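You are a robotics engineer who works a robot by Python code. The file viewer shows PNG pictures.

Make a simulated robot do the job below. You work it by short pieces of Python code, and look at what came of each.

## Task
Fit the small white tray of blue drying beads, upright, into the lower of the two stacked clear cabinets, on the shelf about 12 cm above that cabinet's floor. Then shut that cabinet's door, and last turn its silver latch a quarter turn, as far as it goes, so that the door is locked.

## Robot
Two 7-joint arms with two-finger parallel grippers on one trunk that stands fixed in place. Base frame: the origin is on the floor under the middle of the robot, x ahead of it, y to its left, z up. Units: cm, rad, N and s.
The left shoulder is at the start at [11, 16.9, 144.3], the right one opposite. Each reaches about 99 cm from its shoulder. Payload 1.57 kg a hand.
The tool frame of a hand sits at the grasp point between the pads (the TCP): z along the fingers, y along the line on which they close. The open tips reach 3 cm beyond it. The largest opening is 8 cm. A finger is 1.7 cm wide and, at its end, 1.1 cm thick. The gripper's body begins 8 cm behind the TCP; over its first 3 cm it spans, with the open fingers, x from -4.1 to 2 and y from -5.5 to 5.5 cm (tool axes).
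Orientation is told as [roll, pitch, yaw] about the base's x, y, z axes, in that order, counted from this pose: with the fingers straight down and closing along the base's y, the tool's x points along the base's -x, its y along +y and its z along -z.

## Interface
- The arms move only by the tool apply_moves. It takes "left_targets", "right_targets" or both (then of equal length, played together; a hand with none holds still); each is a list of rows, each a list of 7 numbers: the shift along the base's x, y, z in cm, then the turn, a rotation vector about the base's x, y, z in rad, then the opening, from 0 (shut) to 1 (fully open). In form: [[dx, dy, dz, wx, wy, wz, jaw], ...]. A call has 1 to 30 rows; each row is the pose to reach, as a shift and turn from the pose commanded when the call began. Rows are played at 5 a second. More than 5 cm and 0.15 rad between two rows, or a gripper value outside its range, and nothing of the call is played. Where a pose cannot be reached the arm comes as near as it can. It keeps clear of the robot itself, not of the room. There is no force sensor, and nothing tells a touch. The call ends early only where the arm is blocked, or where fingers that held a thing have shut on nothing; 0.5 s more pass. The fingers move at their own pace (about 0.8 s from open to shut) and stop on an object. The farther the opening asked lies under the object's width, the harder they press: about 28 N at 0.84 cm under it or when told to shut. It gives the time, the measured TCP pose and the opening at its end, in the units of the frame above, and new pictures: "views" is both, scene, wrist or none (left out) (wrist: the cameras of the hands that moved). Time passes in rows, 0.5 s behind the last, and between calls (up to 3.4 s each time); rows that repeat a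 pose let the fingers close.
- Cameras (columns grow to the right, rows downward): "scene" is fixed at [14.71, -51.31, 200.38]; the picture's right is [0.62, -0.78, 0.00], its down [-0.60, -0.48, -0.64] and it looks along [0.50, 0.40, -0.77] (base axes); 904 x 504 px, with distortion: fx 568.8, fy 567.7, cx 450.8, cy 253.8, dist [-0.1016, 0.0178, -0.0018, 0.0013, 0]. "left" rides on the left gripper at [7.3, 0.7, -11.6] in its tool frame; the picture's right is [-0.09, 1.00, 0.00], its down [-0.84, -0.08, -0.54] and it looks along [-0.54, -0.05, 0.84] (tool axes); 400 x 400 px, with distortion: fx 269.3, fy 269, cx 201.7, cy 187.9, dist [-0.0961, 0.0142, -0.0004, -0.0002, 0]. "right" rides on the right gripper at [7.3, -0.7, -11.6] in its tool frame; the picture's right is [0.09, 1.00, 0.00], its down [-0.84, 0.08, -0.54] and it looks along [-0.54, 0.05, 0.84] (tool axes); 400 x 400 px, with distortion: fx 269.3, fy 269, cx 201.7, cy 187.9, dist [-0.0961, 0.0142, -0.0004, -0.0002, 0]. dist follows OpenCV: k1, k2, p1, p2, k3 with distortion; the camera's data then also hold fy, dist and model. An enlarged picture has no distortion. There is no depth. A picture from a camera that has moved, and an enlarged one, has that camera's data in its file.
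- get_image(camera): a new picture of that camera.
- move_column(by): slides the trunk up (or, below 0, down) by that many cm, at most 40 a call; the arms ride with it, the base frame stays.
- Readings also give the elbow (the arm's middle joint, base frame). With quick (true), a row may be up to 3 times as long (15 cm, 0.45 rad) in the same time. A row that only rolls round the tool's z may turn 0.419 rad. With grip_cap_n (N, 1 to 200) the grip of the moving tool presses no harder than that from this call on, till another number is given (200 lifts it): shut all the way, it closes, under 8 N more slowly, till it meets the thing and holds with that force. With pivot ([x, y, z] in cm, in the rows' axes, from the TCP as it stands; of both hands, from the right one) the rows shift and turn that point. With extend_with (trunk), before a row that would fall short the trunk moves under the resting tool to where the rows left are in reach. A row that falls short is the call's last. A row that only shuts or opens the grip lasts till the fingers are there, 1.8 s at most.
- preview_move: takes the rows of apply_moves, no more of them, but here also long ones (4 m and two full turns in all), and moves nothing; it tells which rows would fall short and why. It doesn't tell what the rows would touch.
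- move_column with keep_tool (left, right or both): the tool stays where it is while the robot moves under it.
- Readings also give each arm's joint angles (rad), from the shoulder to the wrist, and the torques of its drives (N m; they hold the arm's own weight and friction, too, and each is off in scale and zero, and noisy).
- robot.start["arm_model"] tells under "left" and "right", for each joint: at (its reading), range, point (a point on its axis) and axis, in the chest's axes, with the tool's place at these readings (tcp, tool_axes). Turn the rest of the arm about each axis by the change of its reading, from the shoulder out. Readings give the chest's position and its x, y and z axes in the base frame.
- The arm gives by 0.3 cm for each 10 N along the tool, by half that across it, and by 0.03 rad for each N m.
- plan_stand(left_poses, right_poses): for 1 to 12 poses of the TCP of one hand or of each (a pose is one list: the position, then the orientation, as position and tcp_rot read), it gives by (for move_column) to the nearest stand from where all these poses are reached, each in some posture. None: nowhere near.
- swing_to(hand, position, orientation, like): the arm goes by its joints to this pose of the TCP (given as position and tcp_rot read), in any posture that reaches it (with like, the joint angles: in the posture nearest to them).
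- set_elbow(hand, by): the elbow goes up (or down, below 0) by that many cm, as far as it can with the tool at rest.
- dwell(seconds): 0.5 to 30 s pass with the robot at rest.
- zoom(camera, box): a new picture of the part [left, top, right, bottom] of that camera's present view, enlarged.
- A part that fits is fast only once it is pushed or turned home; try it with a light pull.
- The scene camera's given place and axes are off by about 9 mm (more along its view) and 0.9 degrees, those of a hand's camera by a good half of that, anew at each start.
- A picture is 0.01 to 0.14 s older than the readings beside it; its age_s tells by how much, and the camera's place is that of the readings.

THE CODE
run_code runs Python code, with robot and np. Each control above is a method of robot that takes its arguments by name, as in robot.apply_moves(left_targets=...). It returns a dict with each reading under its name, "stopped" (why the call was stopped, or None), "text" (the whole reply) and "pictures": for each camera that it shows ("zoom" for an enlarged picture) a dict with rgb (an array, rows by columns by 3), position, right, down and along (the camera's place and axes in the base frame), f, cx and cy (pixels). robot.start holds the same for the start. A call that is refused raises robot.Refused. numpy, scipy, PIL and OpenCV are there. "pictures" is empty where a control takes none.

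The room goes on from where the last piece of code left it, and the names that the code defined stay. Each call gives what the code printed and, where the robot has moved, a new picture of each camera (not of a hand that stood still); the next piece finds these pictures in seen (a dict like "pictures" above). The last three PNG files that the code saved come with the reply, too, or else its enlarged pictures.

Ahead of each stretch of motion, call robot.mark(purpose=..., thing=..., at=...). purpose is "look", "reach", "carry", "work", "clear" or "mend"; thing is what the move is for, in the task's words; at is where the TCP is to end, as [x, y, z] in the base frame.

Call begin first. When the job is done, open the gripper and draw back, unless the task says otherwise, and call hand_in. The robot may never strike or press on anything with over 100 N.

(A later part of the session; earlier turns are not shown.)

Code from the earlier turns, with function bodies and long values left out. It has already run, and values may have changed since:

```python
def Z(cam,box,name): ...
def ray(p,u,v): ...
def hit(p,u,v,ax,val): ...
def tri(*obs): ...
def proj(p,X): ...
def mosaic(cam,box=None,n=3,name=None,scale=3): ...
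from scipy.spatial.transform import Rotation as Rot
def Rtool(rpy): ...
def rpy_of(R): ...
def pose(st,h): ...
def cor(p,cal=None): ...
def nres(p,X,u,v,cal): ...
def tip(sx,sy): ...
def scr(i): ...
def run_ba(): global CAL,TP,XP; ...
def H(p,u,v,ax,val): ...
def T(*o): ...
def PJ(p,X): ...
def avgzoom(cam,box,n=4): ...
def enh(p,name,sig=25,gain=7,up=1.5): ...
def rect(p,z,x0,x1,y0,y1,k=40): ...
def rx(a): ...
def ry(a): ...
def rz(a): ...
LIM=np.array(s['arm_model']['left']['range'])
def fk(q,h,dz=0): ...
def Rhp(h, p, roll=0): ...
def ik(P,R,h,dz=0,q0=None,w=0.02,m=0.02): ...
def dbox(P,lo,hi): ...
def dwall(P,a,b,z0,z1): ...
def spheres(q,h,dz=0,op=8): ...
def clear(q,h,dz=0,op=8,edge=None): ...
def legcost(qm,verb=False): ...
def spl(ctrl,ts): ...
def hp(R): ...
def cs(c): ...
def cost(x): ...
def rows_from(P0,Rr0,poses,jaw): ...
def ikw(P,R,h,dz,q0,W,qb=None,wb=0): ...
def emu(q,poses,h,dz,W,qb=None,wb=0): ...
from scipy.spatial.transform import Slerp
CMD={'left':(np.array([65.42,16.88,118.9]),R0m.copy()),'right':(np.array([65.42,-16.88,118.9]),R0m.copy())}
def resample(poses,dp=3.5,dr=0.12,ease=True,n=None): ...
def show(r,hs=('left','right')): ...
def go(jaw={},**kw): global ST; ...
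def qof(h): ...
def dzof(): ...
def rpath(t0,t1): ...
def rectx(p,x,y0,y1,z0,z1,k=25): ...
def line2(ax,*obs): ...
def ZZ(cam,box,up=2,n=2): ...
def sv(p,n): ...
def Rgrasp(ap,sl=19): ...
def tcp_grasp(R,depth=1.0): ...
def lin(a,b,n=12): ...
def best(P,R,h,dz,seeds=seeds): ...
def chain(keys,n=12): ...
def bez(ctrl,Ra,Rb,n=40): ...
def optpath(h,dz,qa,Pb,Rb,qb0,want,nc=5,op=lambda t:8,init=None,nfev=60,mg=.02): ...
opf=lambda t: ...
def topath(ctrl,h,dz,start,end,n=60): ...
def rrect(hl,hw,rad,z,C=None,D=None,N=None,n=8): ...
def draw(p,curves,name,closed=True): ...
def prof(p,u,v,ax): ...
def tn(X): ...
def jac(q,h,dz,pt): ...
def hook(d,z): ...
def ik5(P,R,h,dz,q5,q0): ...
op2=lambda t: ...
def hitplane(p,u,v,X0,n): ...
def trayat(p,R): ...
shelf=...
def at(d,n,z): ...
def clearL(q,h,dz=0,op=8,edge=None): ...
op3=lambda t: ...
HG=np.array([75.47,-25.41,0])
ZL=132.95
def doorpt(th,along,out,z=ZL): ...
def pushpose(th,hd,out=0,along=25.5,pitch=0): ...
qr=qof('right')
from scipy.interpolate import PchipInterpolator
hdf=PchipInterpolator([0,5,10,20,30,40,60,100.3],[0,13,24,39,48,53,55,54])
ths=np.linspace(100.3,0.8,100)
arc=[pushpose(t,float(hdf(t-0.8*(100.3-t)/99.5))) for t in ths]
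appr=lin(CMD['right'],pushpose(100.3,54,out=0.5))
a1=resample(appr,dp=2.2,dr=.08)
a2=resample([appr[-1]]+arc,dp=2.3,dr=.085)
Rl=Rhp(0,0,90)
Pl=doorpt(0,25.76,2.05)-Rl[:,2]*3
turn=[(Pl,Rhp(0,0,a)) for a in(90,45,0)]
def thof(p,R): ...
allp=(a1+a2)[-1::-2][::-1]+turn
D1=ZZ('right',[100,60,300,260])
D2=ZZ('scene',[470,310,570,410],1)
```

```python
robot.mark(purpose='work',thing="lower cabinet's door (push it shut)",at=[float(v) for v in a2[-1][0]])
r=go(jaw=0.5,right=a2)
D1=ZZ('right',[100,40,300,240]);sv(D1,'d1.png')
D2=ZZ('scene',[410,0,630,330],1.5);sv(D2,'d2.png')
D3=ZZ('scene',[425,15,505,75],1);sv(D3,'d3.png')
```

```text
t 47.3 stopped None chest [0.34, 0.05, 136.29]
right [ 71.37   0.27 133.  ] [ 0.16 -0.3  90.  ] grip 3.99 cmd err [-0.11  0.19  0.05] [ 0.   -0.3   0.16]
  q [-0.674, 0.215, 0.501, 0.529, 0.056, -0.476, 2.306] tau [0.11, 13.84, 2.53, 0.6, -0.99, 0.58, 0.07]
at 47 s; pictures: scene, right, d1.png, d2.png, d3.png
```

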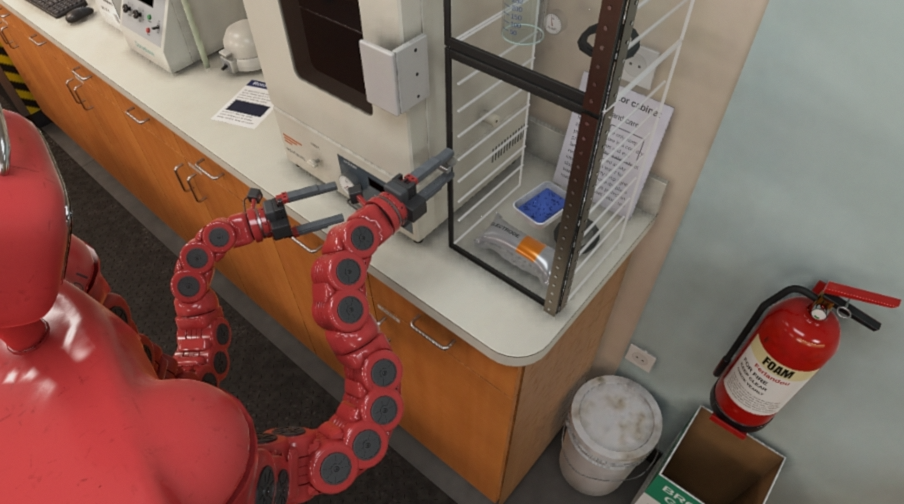

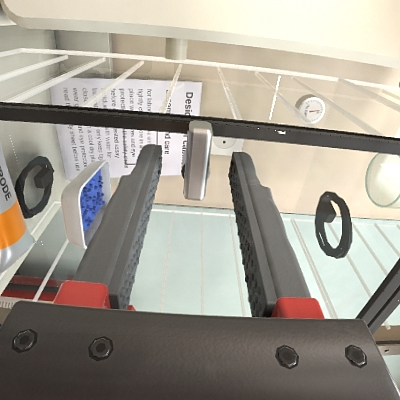

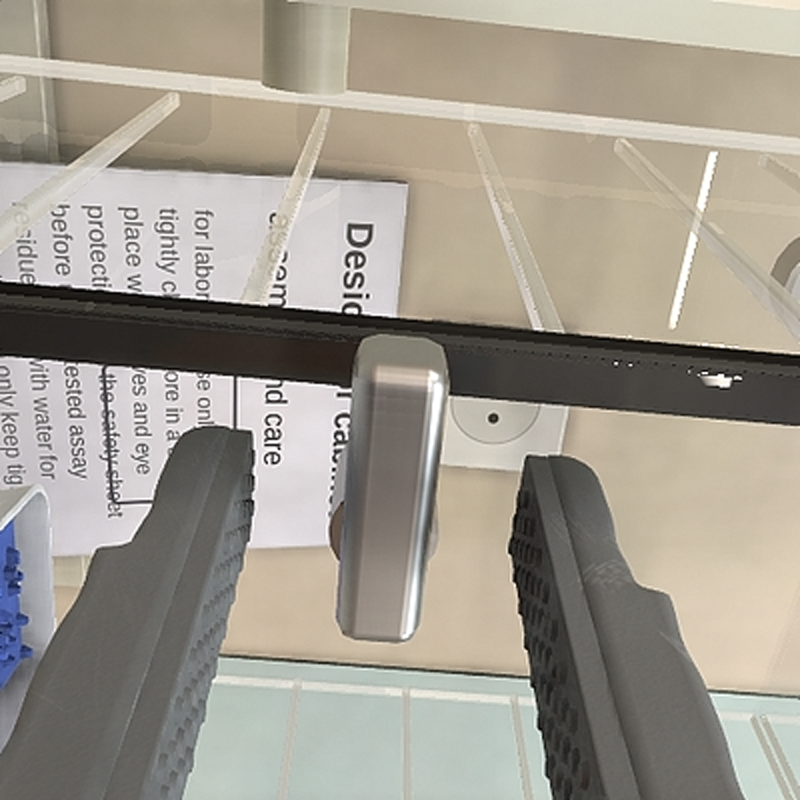

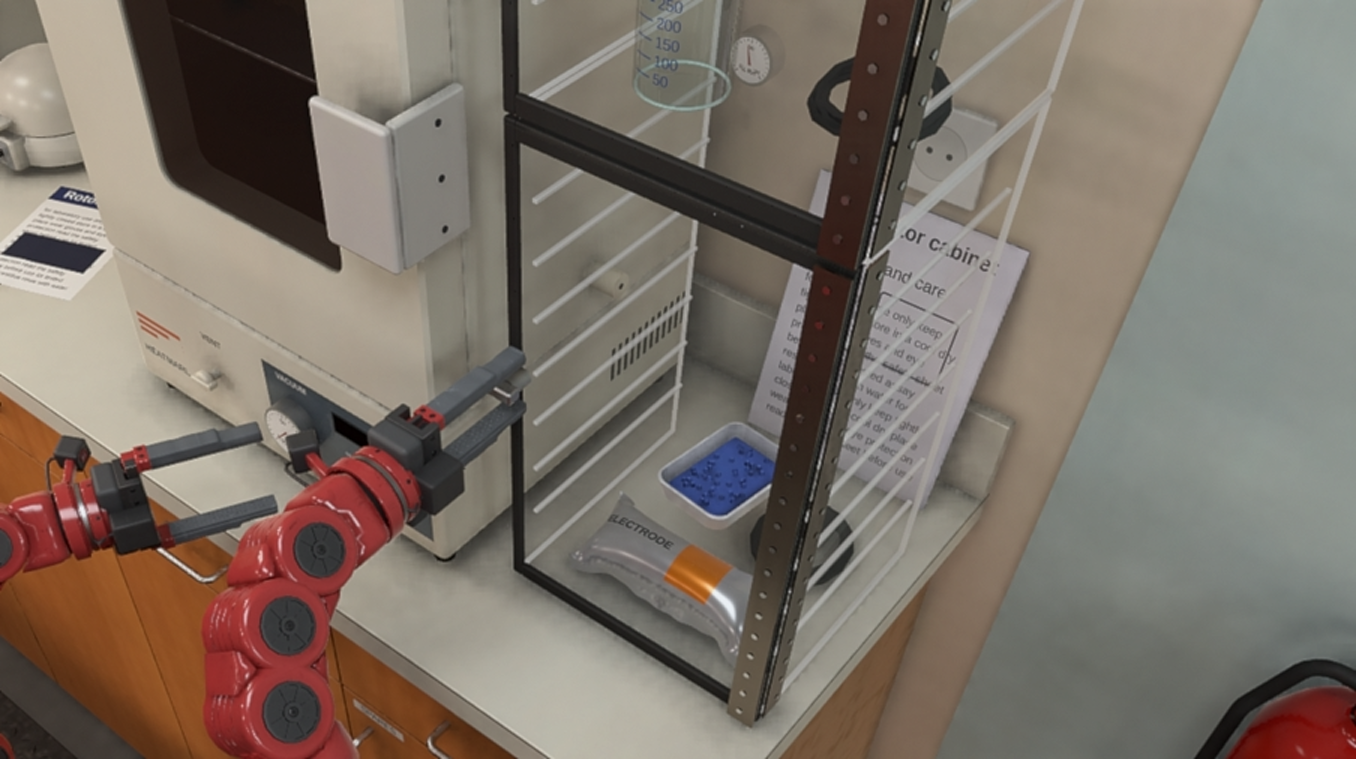

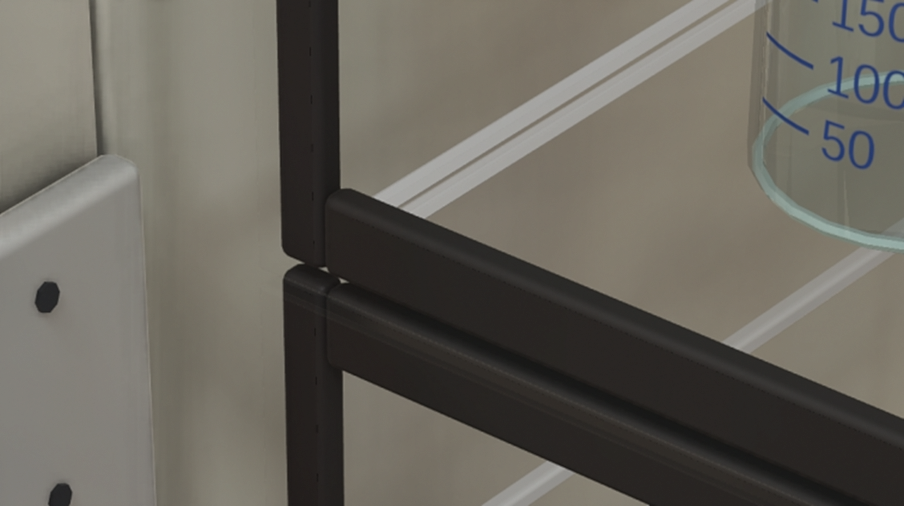

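```python
D4=ZZ('scene',[425,145,475,195],1.2)
def barpts(a=0,c=(0.35,ZL),x0=71.65,x1=73.0):
    u=np.array([0,np.cos(np.radians(a)),-np.sin(np.radians(a))]);w=np.cross([1,0,0],u)
    return [np.array([np.array([x,*c])+u*l+w*t for l,t in[(2.9,.58),(2.9,-.58),(-1.2,-.58),(-1.2,.58)]]) for x in(x0,x1)]
stem=lambda x,c=(0.35,ZL):np.array([[x,c[0]+.85*np.cos(t),c[1]+.85*np.sin(t)] for t in np.linspace(0,6.28,24)])
cv=[(b,(0,255,0)) for b in barpts()]+[(stem(73),(255,0,0)),(stem(74.85),(0,255,255))]
draw(D4,cv,'d4.png')
D5=ZZ('right',[145,110,255,220]);draw(D5,cv,'d5.png')
LM3=mosaic('left',[230,110,400,280],n=2,scale=5);LM3['cam']='left';draw(LM3,cv,'d6.png')
```

```text
at 47 s; pictures: d4.png, d5.png, d6.png
```

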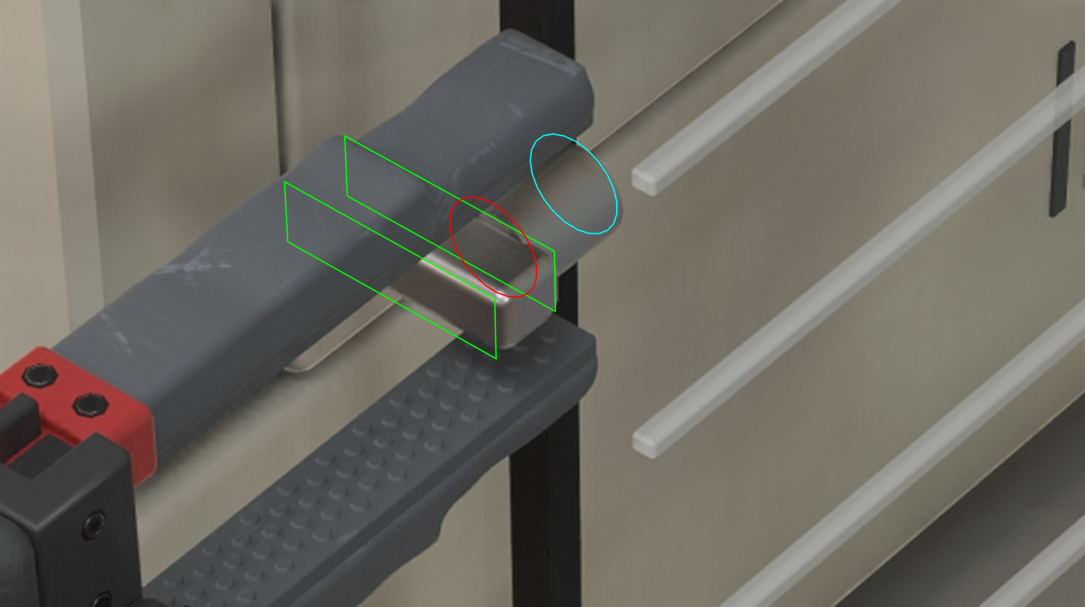

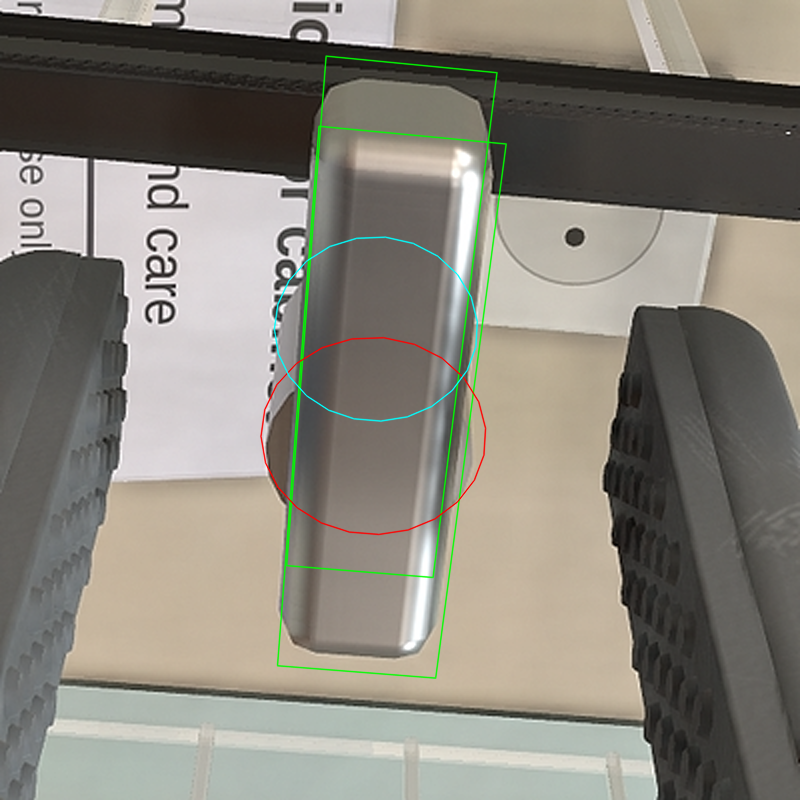

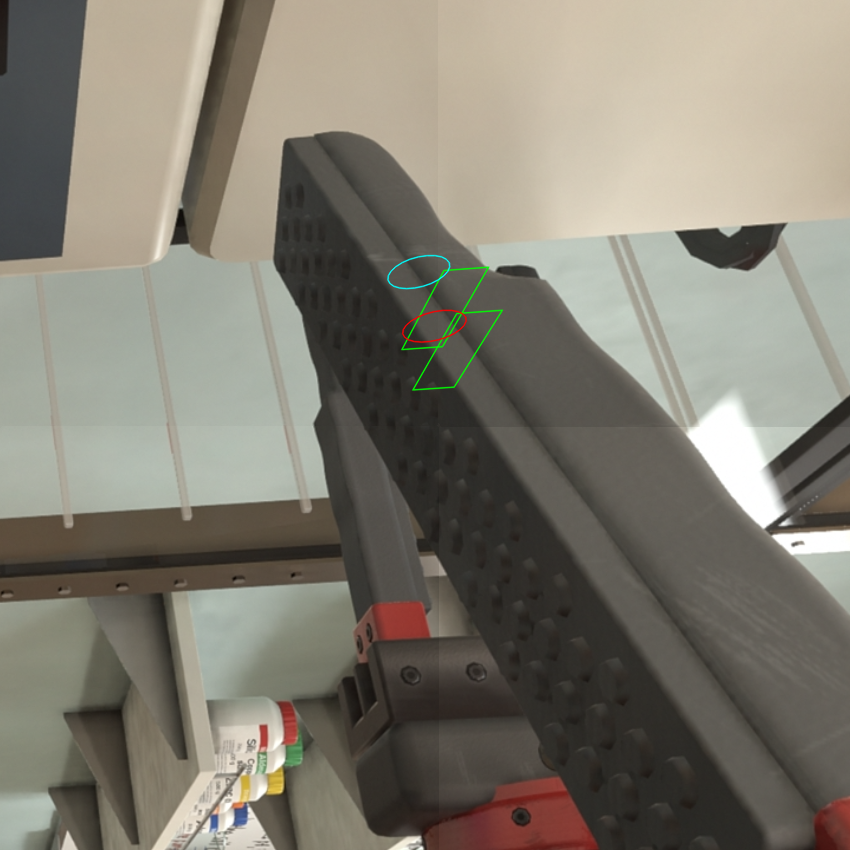

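```python
Pl=np.array([69.88,0.2,132.92])
robot.mark(purpose='reach',thing='silver latch',at=[float(v) for v in Pl])
pp=resample(lin(CMD['right'],(Pl,Rl)),dp=0.9)
r=go(jaw=list(np.linspace(.45,.32,len(pp)))+[0],right=pp+[pp[-1]],grip_cap_n=20)
D3=ZZ('scene',[425,15,505,75],1);sv(D3,'d3.png')
if 0.8<r['right_grip_width']<1.5:
    robot.mark(purpose='work',thing='silver latch (quarter turn)',at=[float(v) for v in Pl])
    r=go(jaw=0,right=[(Pl,Rhp(0,0,a)) for a in(87,81,76)])
D5=ZZ('right',[120,85,280,245]);draw(D5,[(b,(0,255,0)) for b in barpts(14,(0.3,132.93),71.8)],'d5.png')
D4=ZZ('scene',[420,145,480,195],1.2);sv(D4,'d4.png')
```

```text
t 49.2 stopped None chest [0.29, 0.05, 136.29]
right [ 69.77   0.43 132.88] [ 0.1  -0.07 89.89] grip 1.17 cmd err [-0.11  0.23 -0.04] [-0.11 -0.07  0.1 ]
  q [-0.644, 0.208, 0.492, 0.553, 0.056, -0.501, 2.307] tau [-0.59, 9.42, 1.87, -1.71, -0.62, -0.26, 0.03]
t 50.2 stopped None chest [0.31, 0.06, 136.34]
right [ 69.73   0.42 132.86] [ 0.22 -0.23 75.91] grip 1.16 cmd err [-0.15  0.22 -0.06] [-0.09 -0.23  0.22]
  q [-0.648, 0.206, 0.52, 0.553, 0.093, -0.499, 2.107] tau [0.99, 7.83, 1.74, -2.14, -0.6, -0.66, 0.01]
at 50 s; pictures: scene, right, d3.png, d5.png, d4.png
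```

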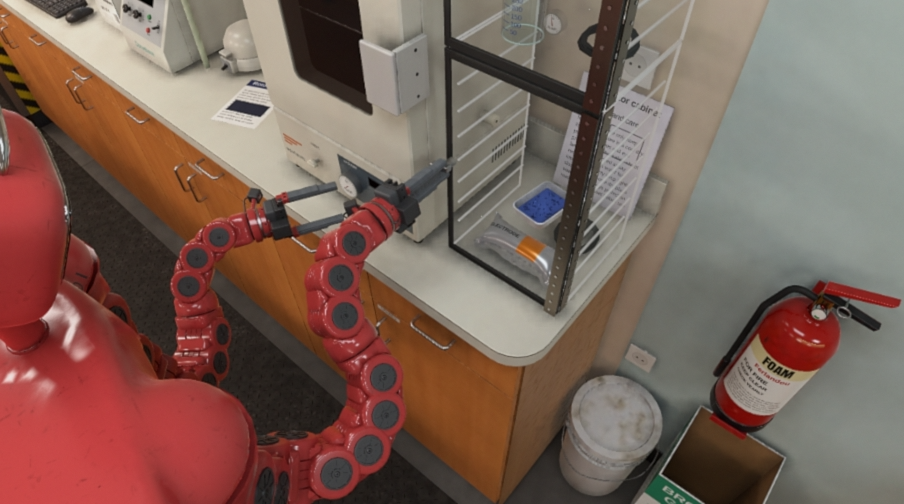

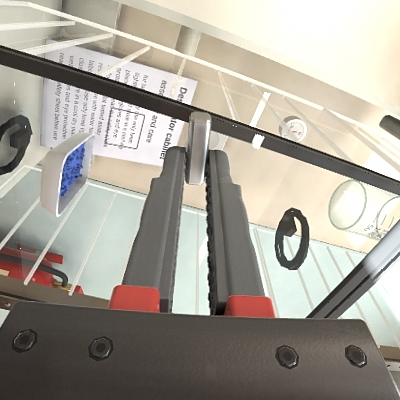

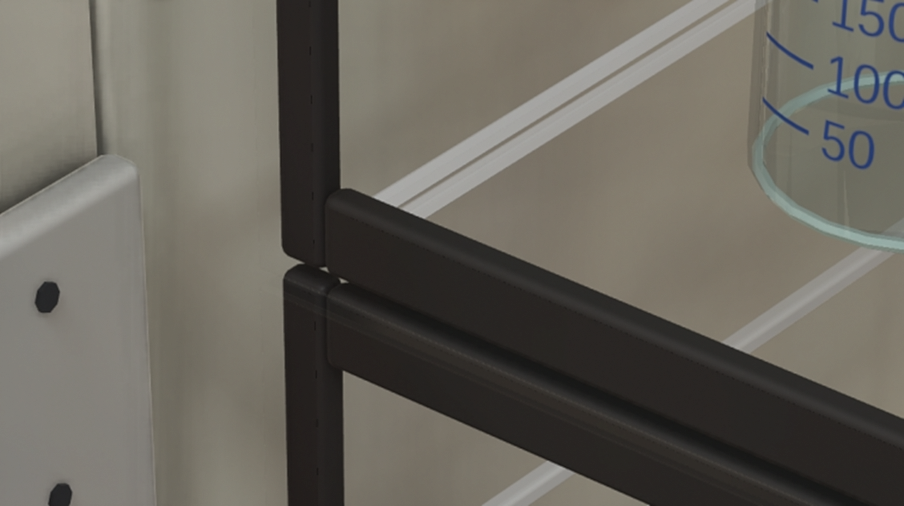

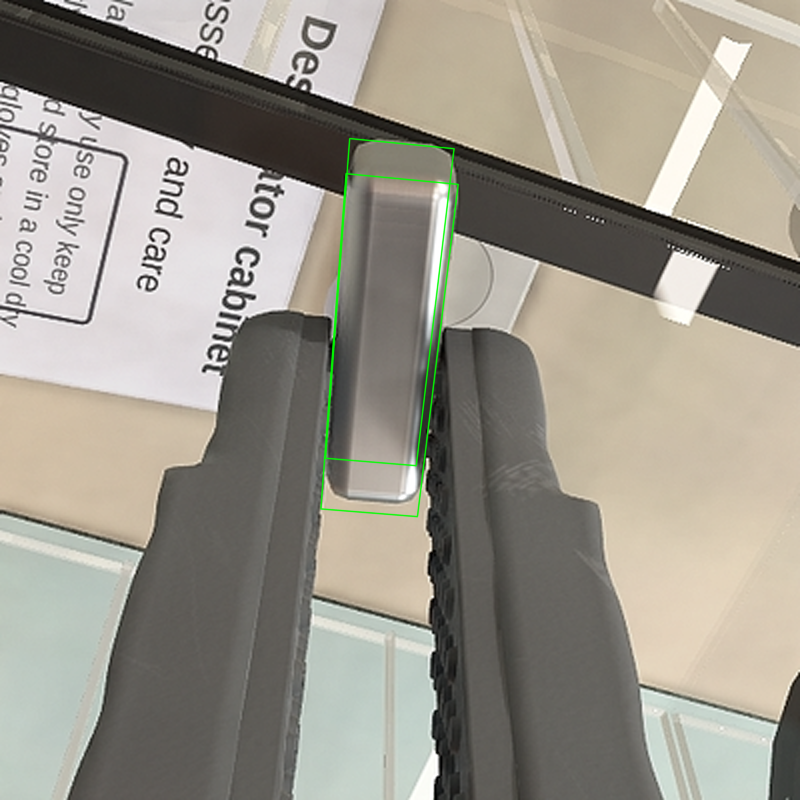

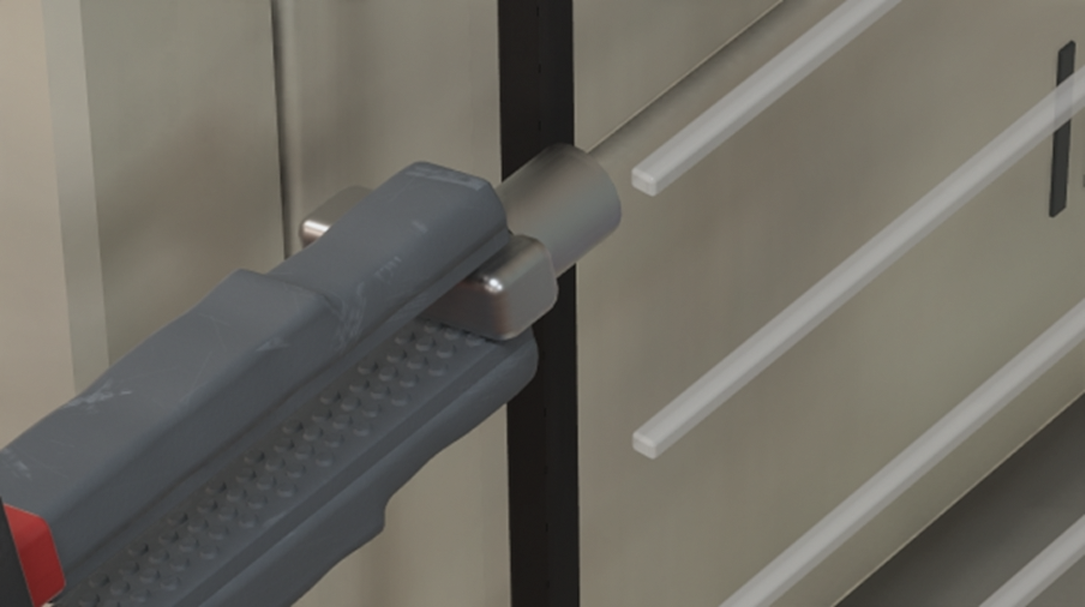

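```python
Pl2=Pl+[0.06,-0.07,0.04]
an=[71,61,50,39,28,18,9,3,-1,-3]
pp=[(Pl+(Pl2-Pl)*min(1,(i+1)/4),Rhp(0,0,a)) for i,a in enumerate(an)]
print(robot.preview_move(right_targets=rows_from(*CMD['right'],pp,0))['text'])
r=go(jaw=0,right=pp)
D3=ZZ('scene',[425,15,505,75],1);sv(D3,'d3.png')
D5=ZZ('right',[120,85,280,245]);draw(D5,[(b,(0,255,0)) for b in barpts(90,(0.3,132.93),71.8)],'d5.png')
D4=ZZ('scene',[420,145,480,195],1.2);sv(D4,'d4.png')
```

```text
every row is in reach
t 52.6 stopped None chest [0.23, 0.09, 136.26]
right [ 69.78   0.25 132.97] [ 0.17  0.23 -2.5 ] grip 1.22 cmd err [-0.16  0.12  0.01] [0.5  0.23 0.17]
  q [-0.641, 0.209, 0.499, 0.555, 0.075, -0.503, 0.702] tau [1.62, 14.78, 3.54, -1.64, -1.45, 0.24, -0.56]
at 53 s; pictures: scene, right, d3.png, d5.png, d4.png
```

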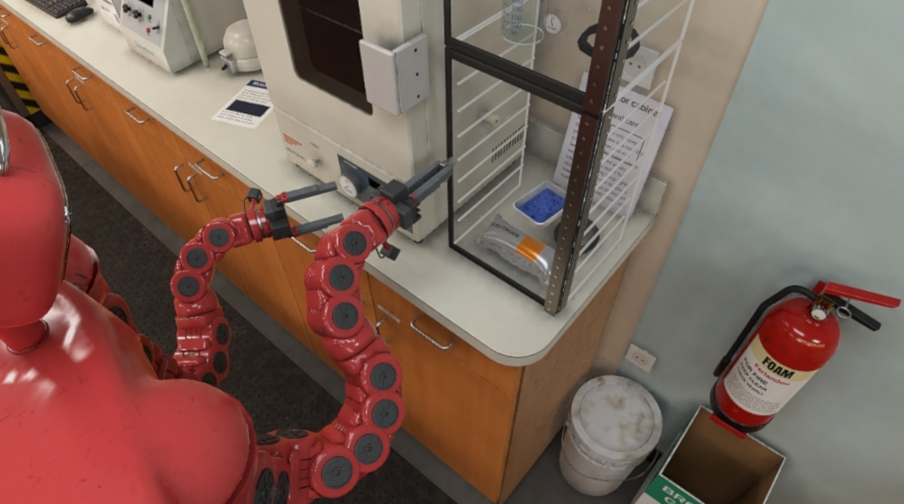

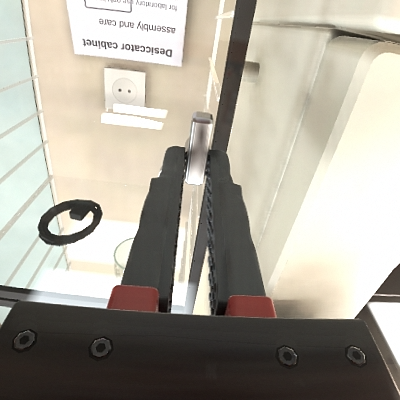

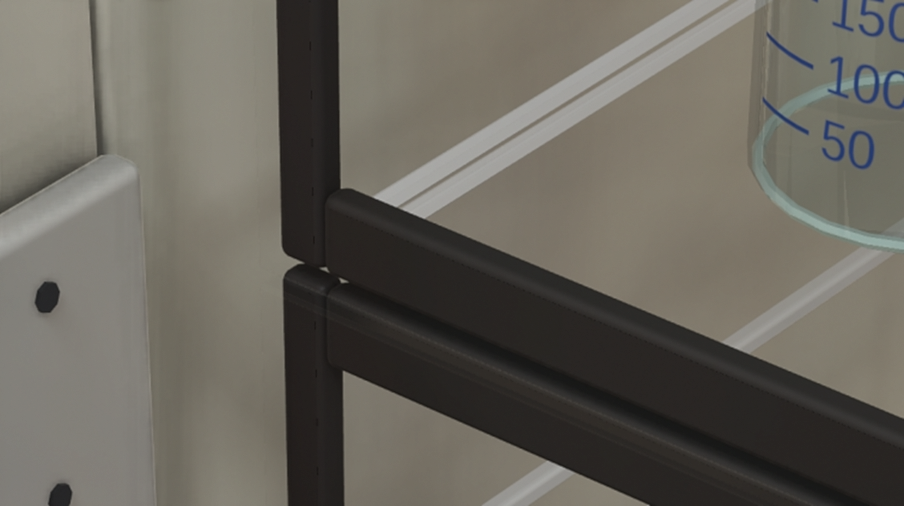

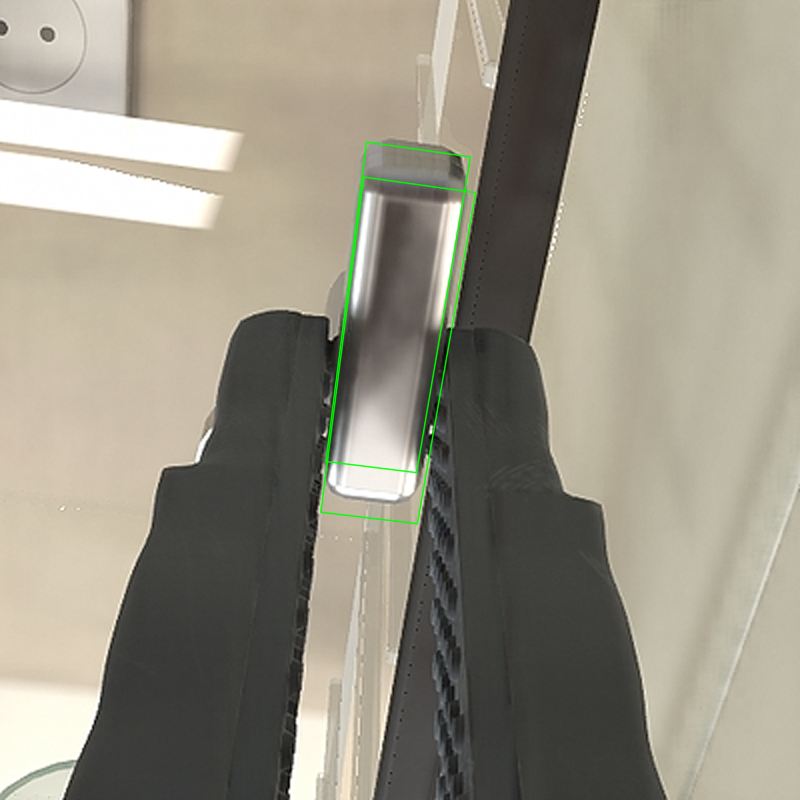

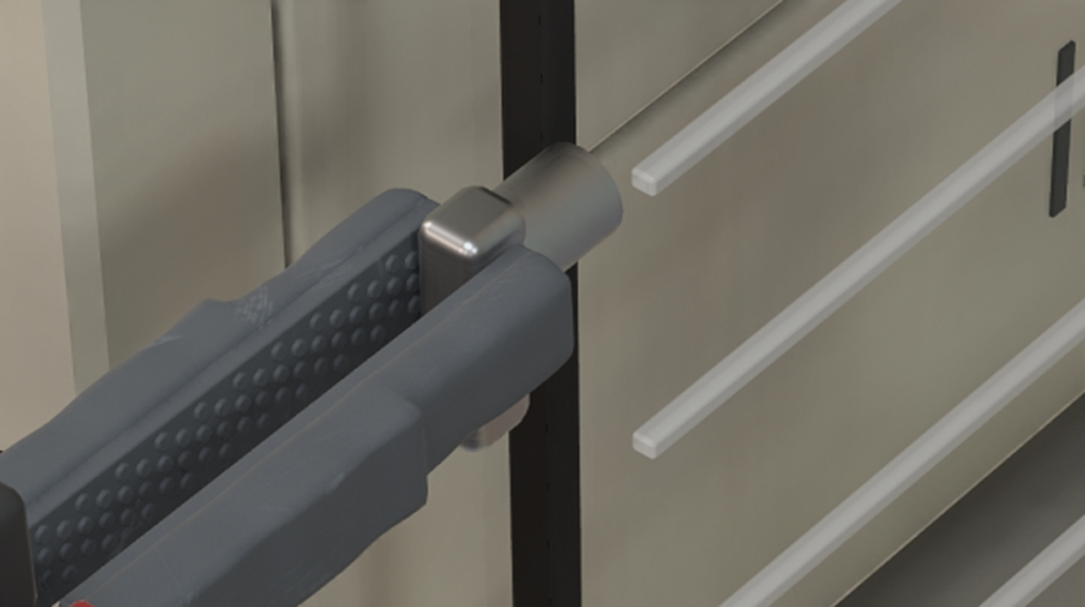

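```python
Pe=np.array([60,-13,129.]);Re=Rhp(35,3,0)
P0_,R0_=CMD['right'];sl=Slerp([0,1],Rot.from_matrix([R0_,Re]))
bz=bez([P0_,P0_+[-6,0,0],[62,-5,131],Pe],R0_,Re,50);bz=[(p,sl(t**1.6).as_matrix()) for (p,_),t in zip(bz,np.linspace(0,1,50))]
pp=[CMD['right']]+resample(bz,dp=2.2,dr=.1);jw=np.r_[.45,.45,.45,np.linspace(.55,1,len(pp)-3)]
Q,es=emu(qof('right'),pp,'right',0,np.ones(7));cc=[clearL(q,'right',0,8*j,edge=[75,2.5]) for q,j in zip(Q,jw)]
print(es.max(),cs({k:min(c[k] for c in cc) for k in cc[0]}),[(p+3*R[:,2]).round(1).tolist() for p,R in pp[:5]])
pv=robot.preview_move(right_targets=rows_from(*CMD['right'],pp,jw))['text'];print(pv)
if pv.startswith('every'):
    robot.mark(purpose='clear',thing='silver latch',at=[float(v) for v in Pe])
    r=go(jaw=jw,right=pp)
    D3=ZZ('scene',[425,15,505,75],1);sv(D3,'d3.png')
    D4=ZZ('scene',[420,145,480,195],1.2);draw(D4,[(barpts(90,(0.3,132.93),71.8)[0],(0,255,0))],'d4.png')
    D2=ZZ('scene',[380,120,640,330],1.5);draw(D2,[(shelf,(0,255,255))],'d2.png')
```

```text
3.0892085542903334 door 1.0 counter 15.7 oven 2.6 handle 9.9 cab 2.5 shelf 13.4 trunk 7.8 [[72.9, 0.1, 133.0], [71.9, 0.1, 132.9], [69.9, -0.3, 132.7], [68.2, -1.1, 132.4], [66.8, -2.4, 131.9]]
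right hand would fall short: row 5, 6, 7, 8, 9, 10, 11 (row 5: joint 4 at its end (1 is at the shoulder); short by 1.6 cm and 0.052 rad; another posture of the arm reaches the last pose; with extend_with the robot looks for a place from which the rows are in reach)
at 53 s; pictures: scene
```

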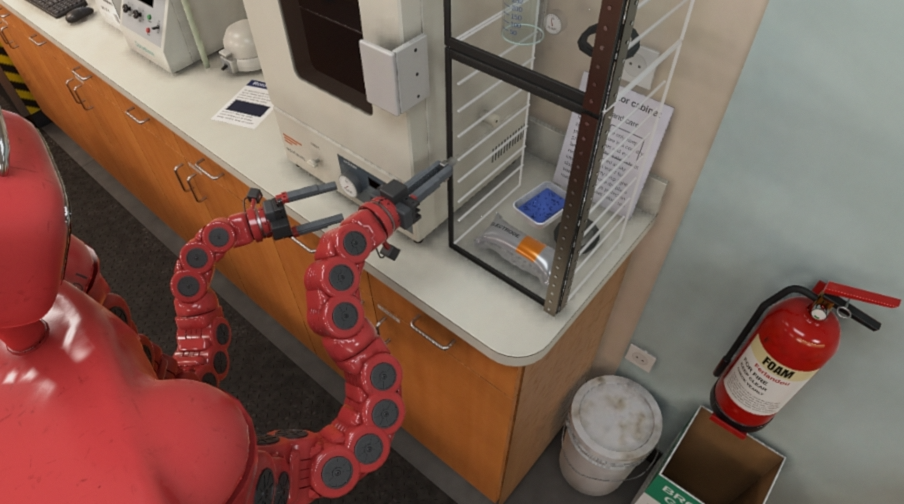

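```python
Pe=np.array([60.5,-13,130.]);Re=Rhp(42,2,0);sl=Slerp([0,1],Rot.from_matrix([R0_,Re]))
bz=bez([P0_,P0_+[-4.3,0,0],[64.5,-3.5,132],Pe],R0_,Re,50);bz=[(p,sl(t**1.25).as_matrix()) for (p,_),t in zip(bz,np.linspace(0,1,50))]
pp=[CMD['right']]+resample(bz,dp=2.0,dr=.1);jw=np.r_[.45,.45,.45,np.linspace(.55,1,len(pp)-3)]
Q,es=emu(qof('right'),pp,'right',0,np.ones(7));cc=[clearL(q,'right',0,8*j,edge=[75,2.5]) for q,j in zip(Q,jw)]
print(es.max(),Q[:,3].max(),cs({k:min(c[k] for c in cc) for k in cc[0]}),[(p+3*R[:,2]).round(1).tolist() for p,R in pp[:5]])
pv=robot.preview_move(right_targets=rows_from(*CMD['right'],pp,jw))['text'];print(pv)
if pv.startswith('every'):
    robot.mark(purpose='clear',thing='silver latch',at=[float(v) for v in Pe])
    r=go(jaw=jw,right=pp)
    D3=ZZ('scene',[425,15,505,75],1);sv(D3,'d3.png')
    D4=ZZ('scene',[420,145,480,195],1.2);draw(D4,[(barpts(90,(0.3,132.93),71.8)[0],(0,255,0))],'d4.png')
    D2=ZZ('scene',[380,120,640,330],1.5);draw(D2,[(shelf,(0,255,255))],'d2.png')
```

```text
0.28111228410831707 0.6457699999999998 door 1.0 counter 16.1 oven 2.6 handle 9.9 cab 2.5 shelf 13.4 trunk 15.4 [[72.9, 0.1, 133.0], [71.9, 0.2, 132.9], [70.2, -0.2, 132.8], [68.9, -1.0, 132.5], [67.7, -2.2, 132.1]]
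right hand would fall short: row 5, 6, 7, 8, 9, 10, 11 (row 5: joint 4 at its end (1 is at the shoulder); short by 1.5 cm and 0.087 rad; another posture of the arm reaches the last pose; with extend_with the robot looks for a place from which the rows are in reach)
at 53 s; pictures: scene
```

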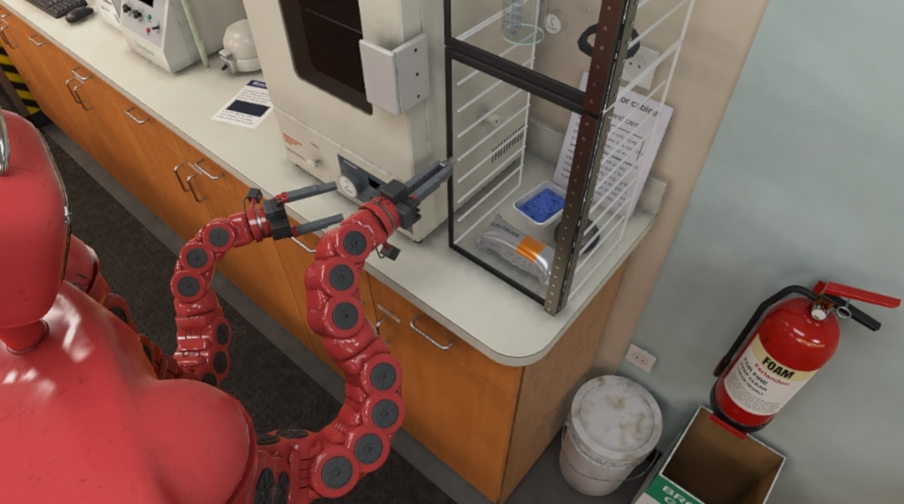

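```python
way=[(69.0,.1,0),(67.9,0,3),(67.2,-.4,9),(66.8,-.9,16),(66.3,-1.5,23),(65.4,-2.4,30),(64.0,-3.6,36.5),(62.2,-5.2,42.5),(60.2,-7.2,47.5),(58.5,-9.4,51),(57.8,-10.5,52)]
pp=[CMD['right']]+[(np.array([x,y,132.95]),Rhp(h,0,-3)) for x,y,h in way];jw=np.r_[[.45]*6,np.linspace(.55,1,len(pp)-6)]
Q,es=emu(qof('right'),pp,'right',0,np.ones(7));cc=[clearL(q,'right',0,8*j,edge=[75,2.5]) for q,j in zip(Q,jw)]
print(es.max(),Q[:,3].max(),cs({k:min(c[k] for c in cc) for k in cc[0]}),[(p+R@[0,-4*j-1.1,3]).round(1)[:2].tolist() for (p,R),j in zip(pp,jw)])
pv=robot.preview_move(right_targets=rows_from(*CMD['right'],pp,jw))['text'];print(pv)
if pv.startswith('every'):
    robot.mark(purpose='clear',thing='silver latch',at=[float(v) for v in pp[-1][0]])
    r=go(jaw=jw,right=pp)
    D3=ZZ('scene',[425,15,505,75],1);sv(D3,'d3.png')
    D4=ZZ('scene',[420,145,480,195],1.2);draw(D4,[(barpts(90,(0.3,132.93),71.8)[0],(0,255,0))],'d4.png')
    D2=ZZ('scene',[380,120,640,330],1.5);draw(D2,[(shelf,(0,255,255))],'d2.png')
```

```text
6.321913312391812e-05 0.6205254951493269 door 1.0 counter 16.1 oven 2.6 handle 9.9 cab 2.5 shelf 13.4 trunk 16.3 [[72.9, -2.8], [72.0, -2.8], [71.0, -2.7], [70.6, -2.8], [70.5, -2.9], [70.2, -3.0], [69.6, -3.8], [68.6, -4.8], [67.1, -6.1], [65.5, -7.9], [64.1, -10.0], [63.7, -11.3]]
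every row is in reach
t 56.2 stopped None chest [0.22, -0.16, 136.24]
right [ 57.68 -10.41 133.05] [52.14  0.07 -3.2 ] grip 7.97 cmd err [-0.12  0.09  0.1 ] [-0.18 -0.11  0.14]
  q [0.51, 0.215, 0.066, 0.571, 1.524, -0.483, -0.26] tau [0.06, 12.7, -0.61, -0.19, 0.29, 0.7, 0.07]
at 56 s; pictures: scene, right, d3.png, d4.png, d2.png
```

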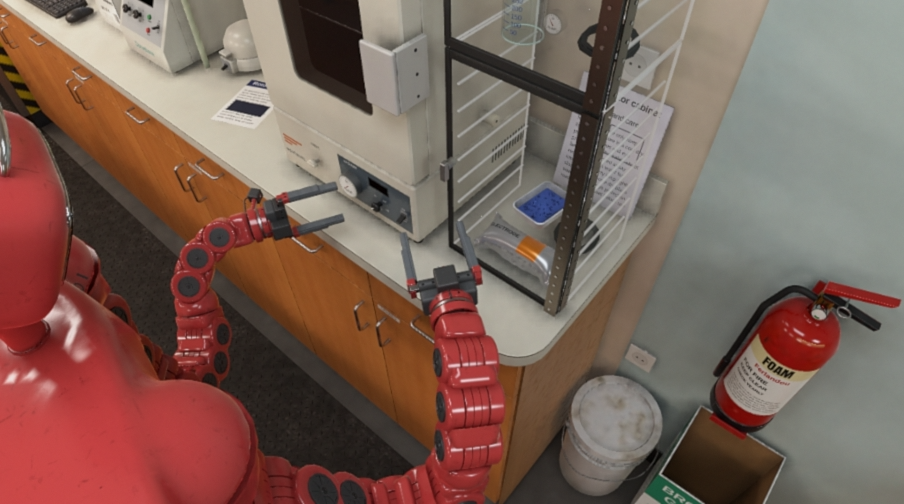

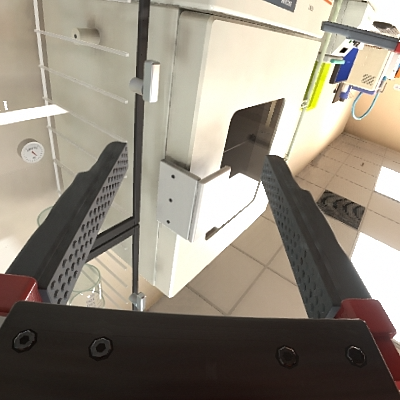

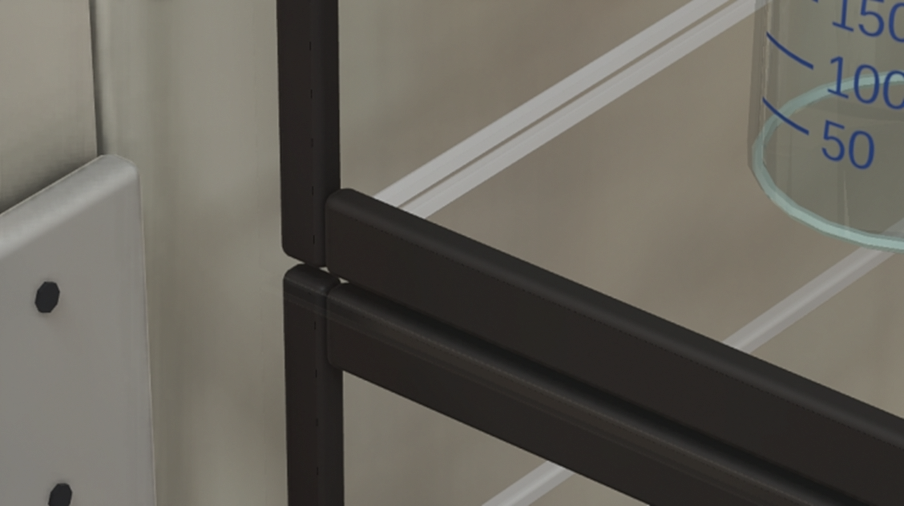

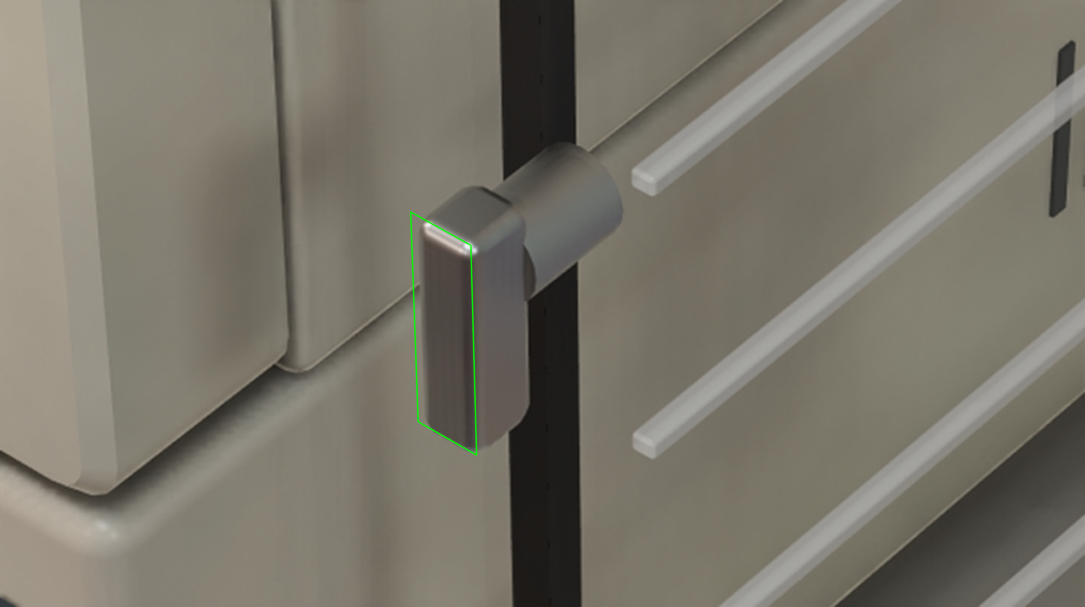

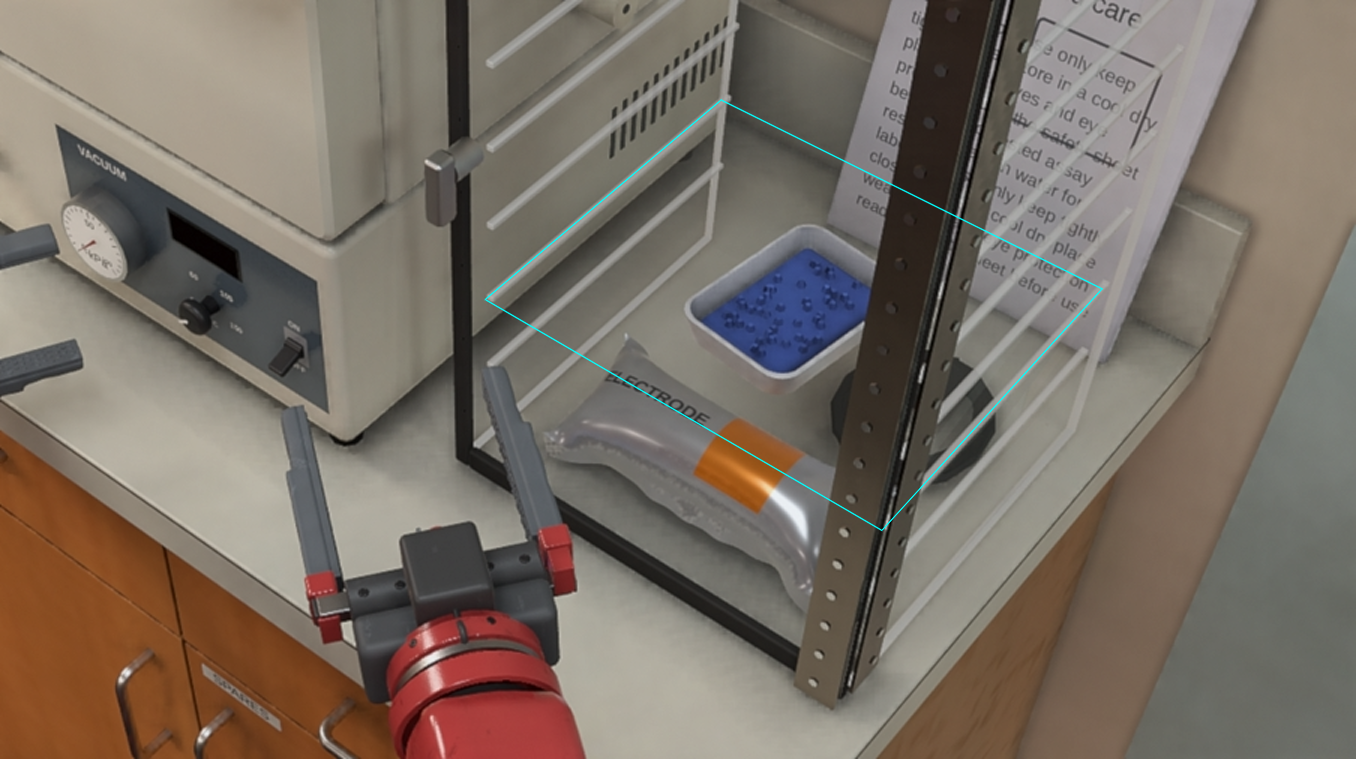

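Request:
hand_in()

```text
Handed in.
```

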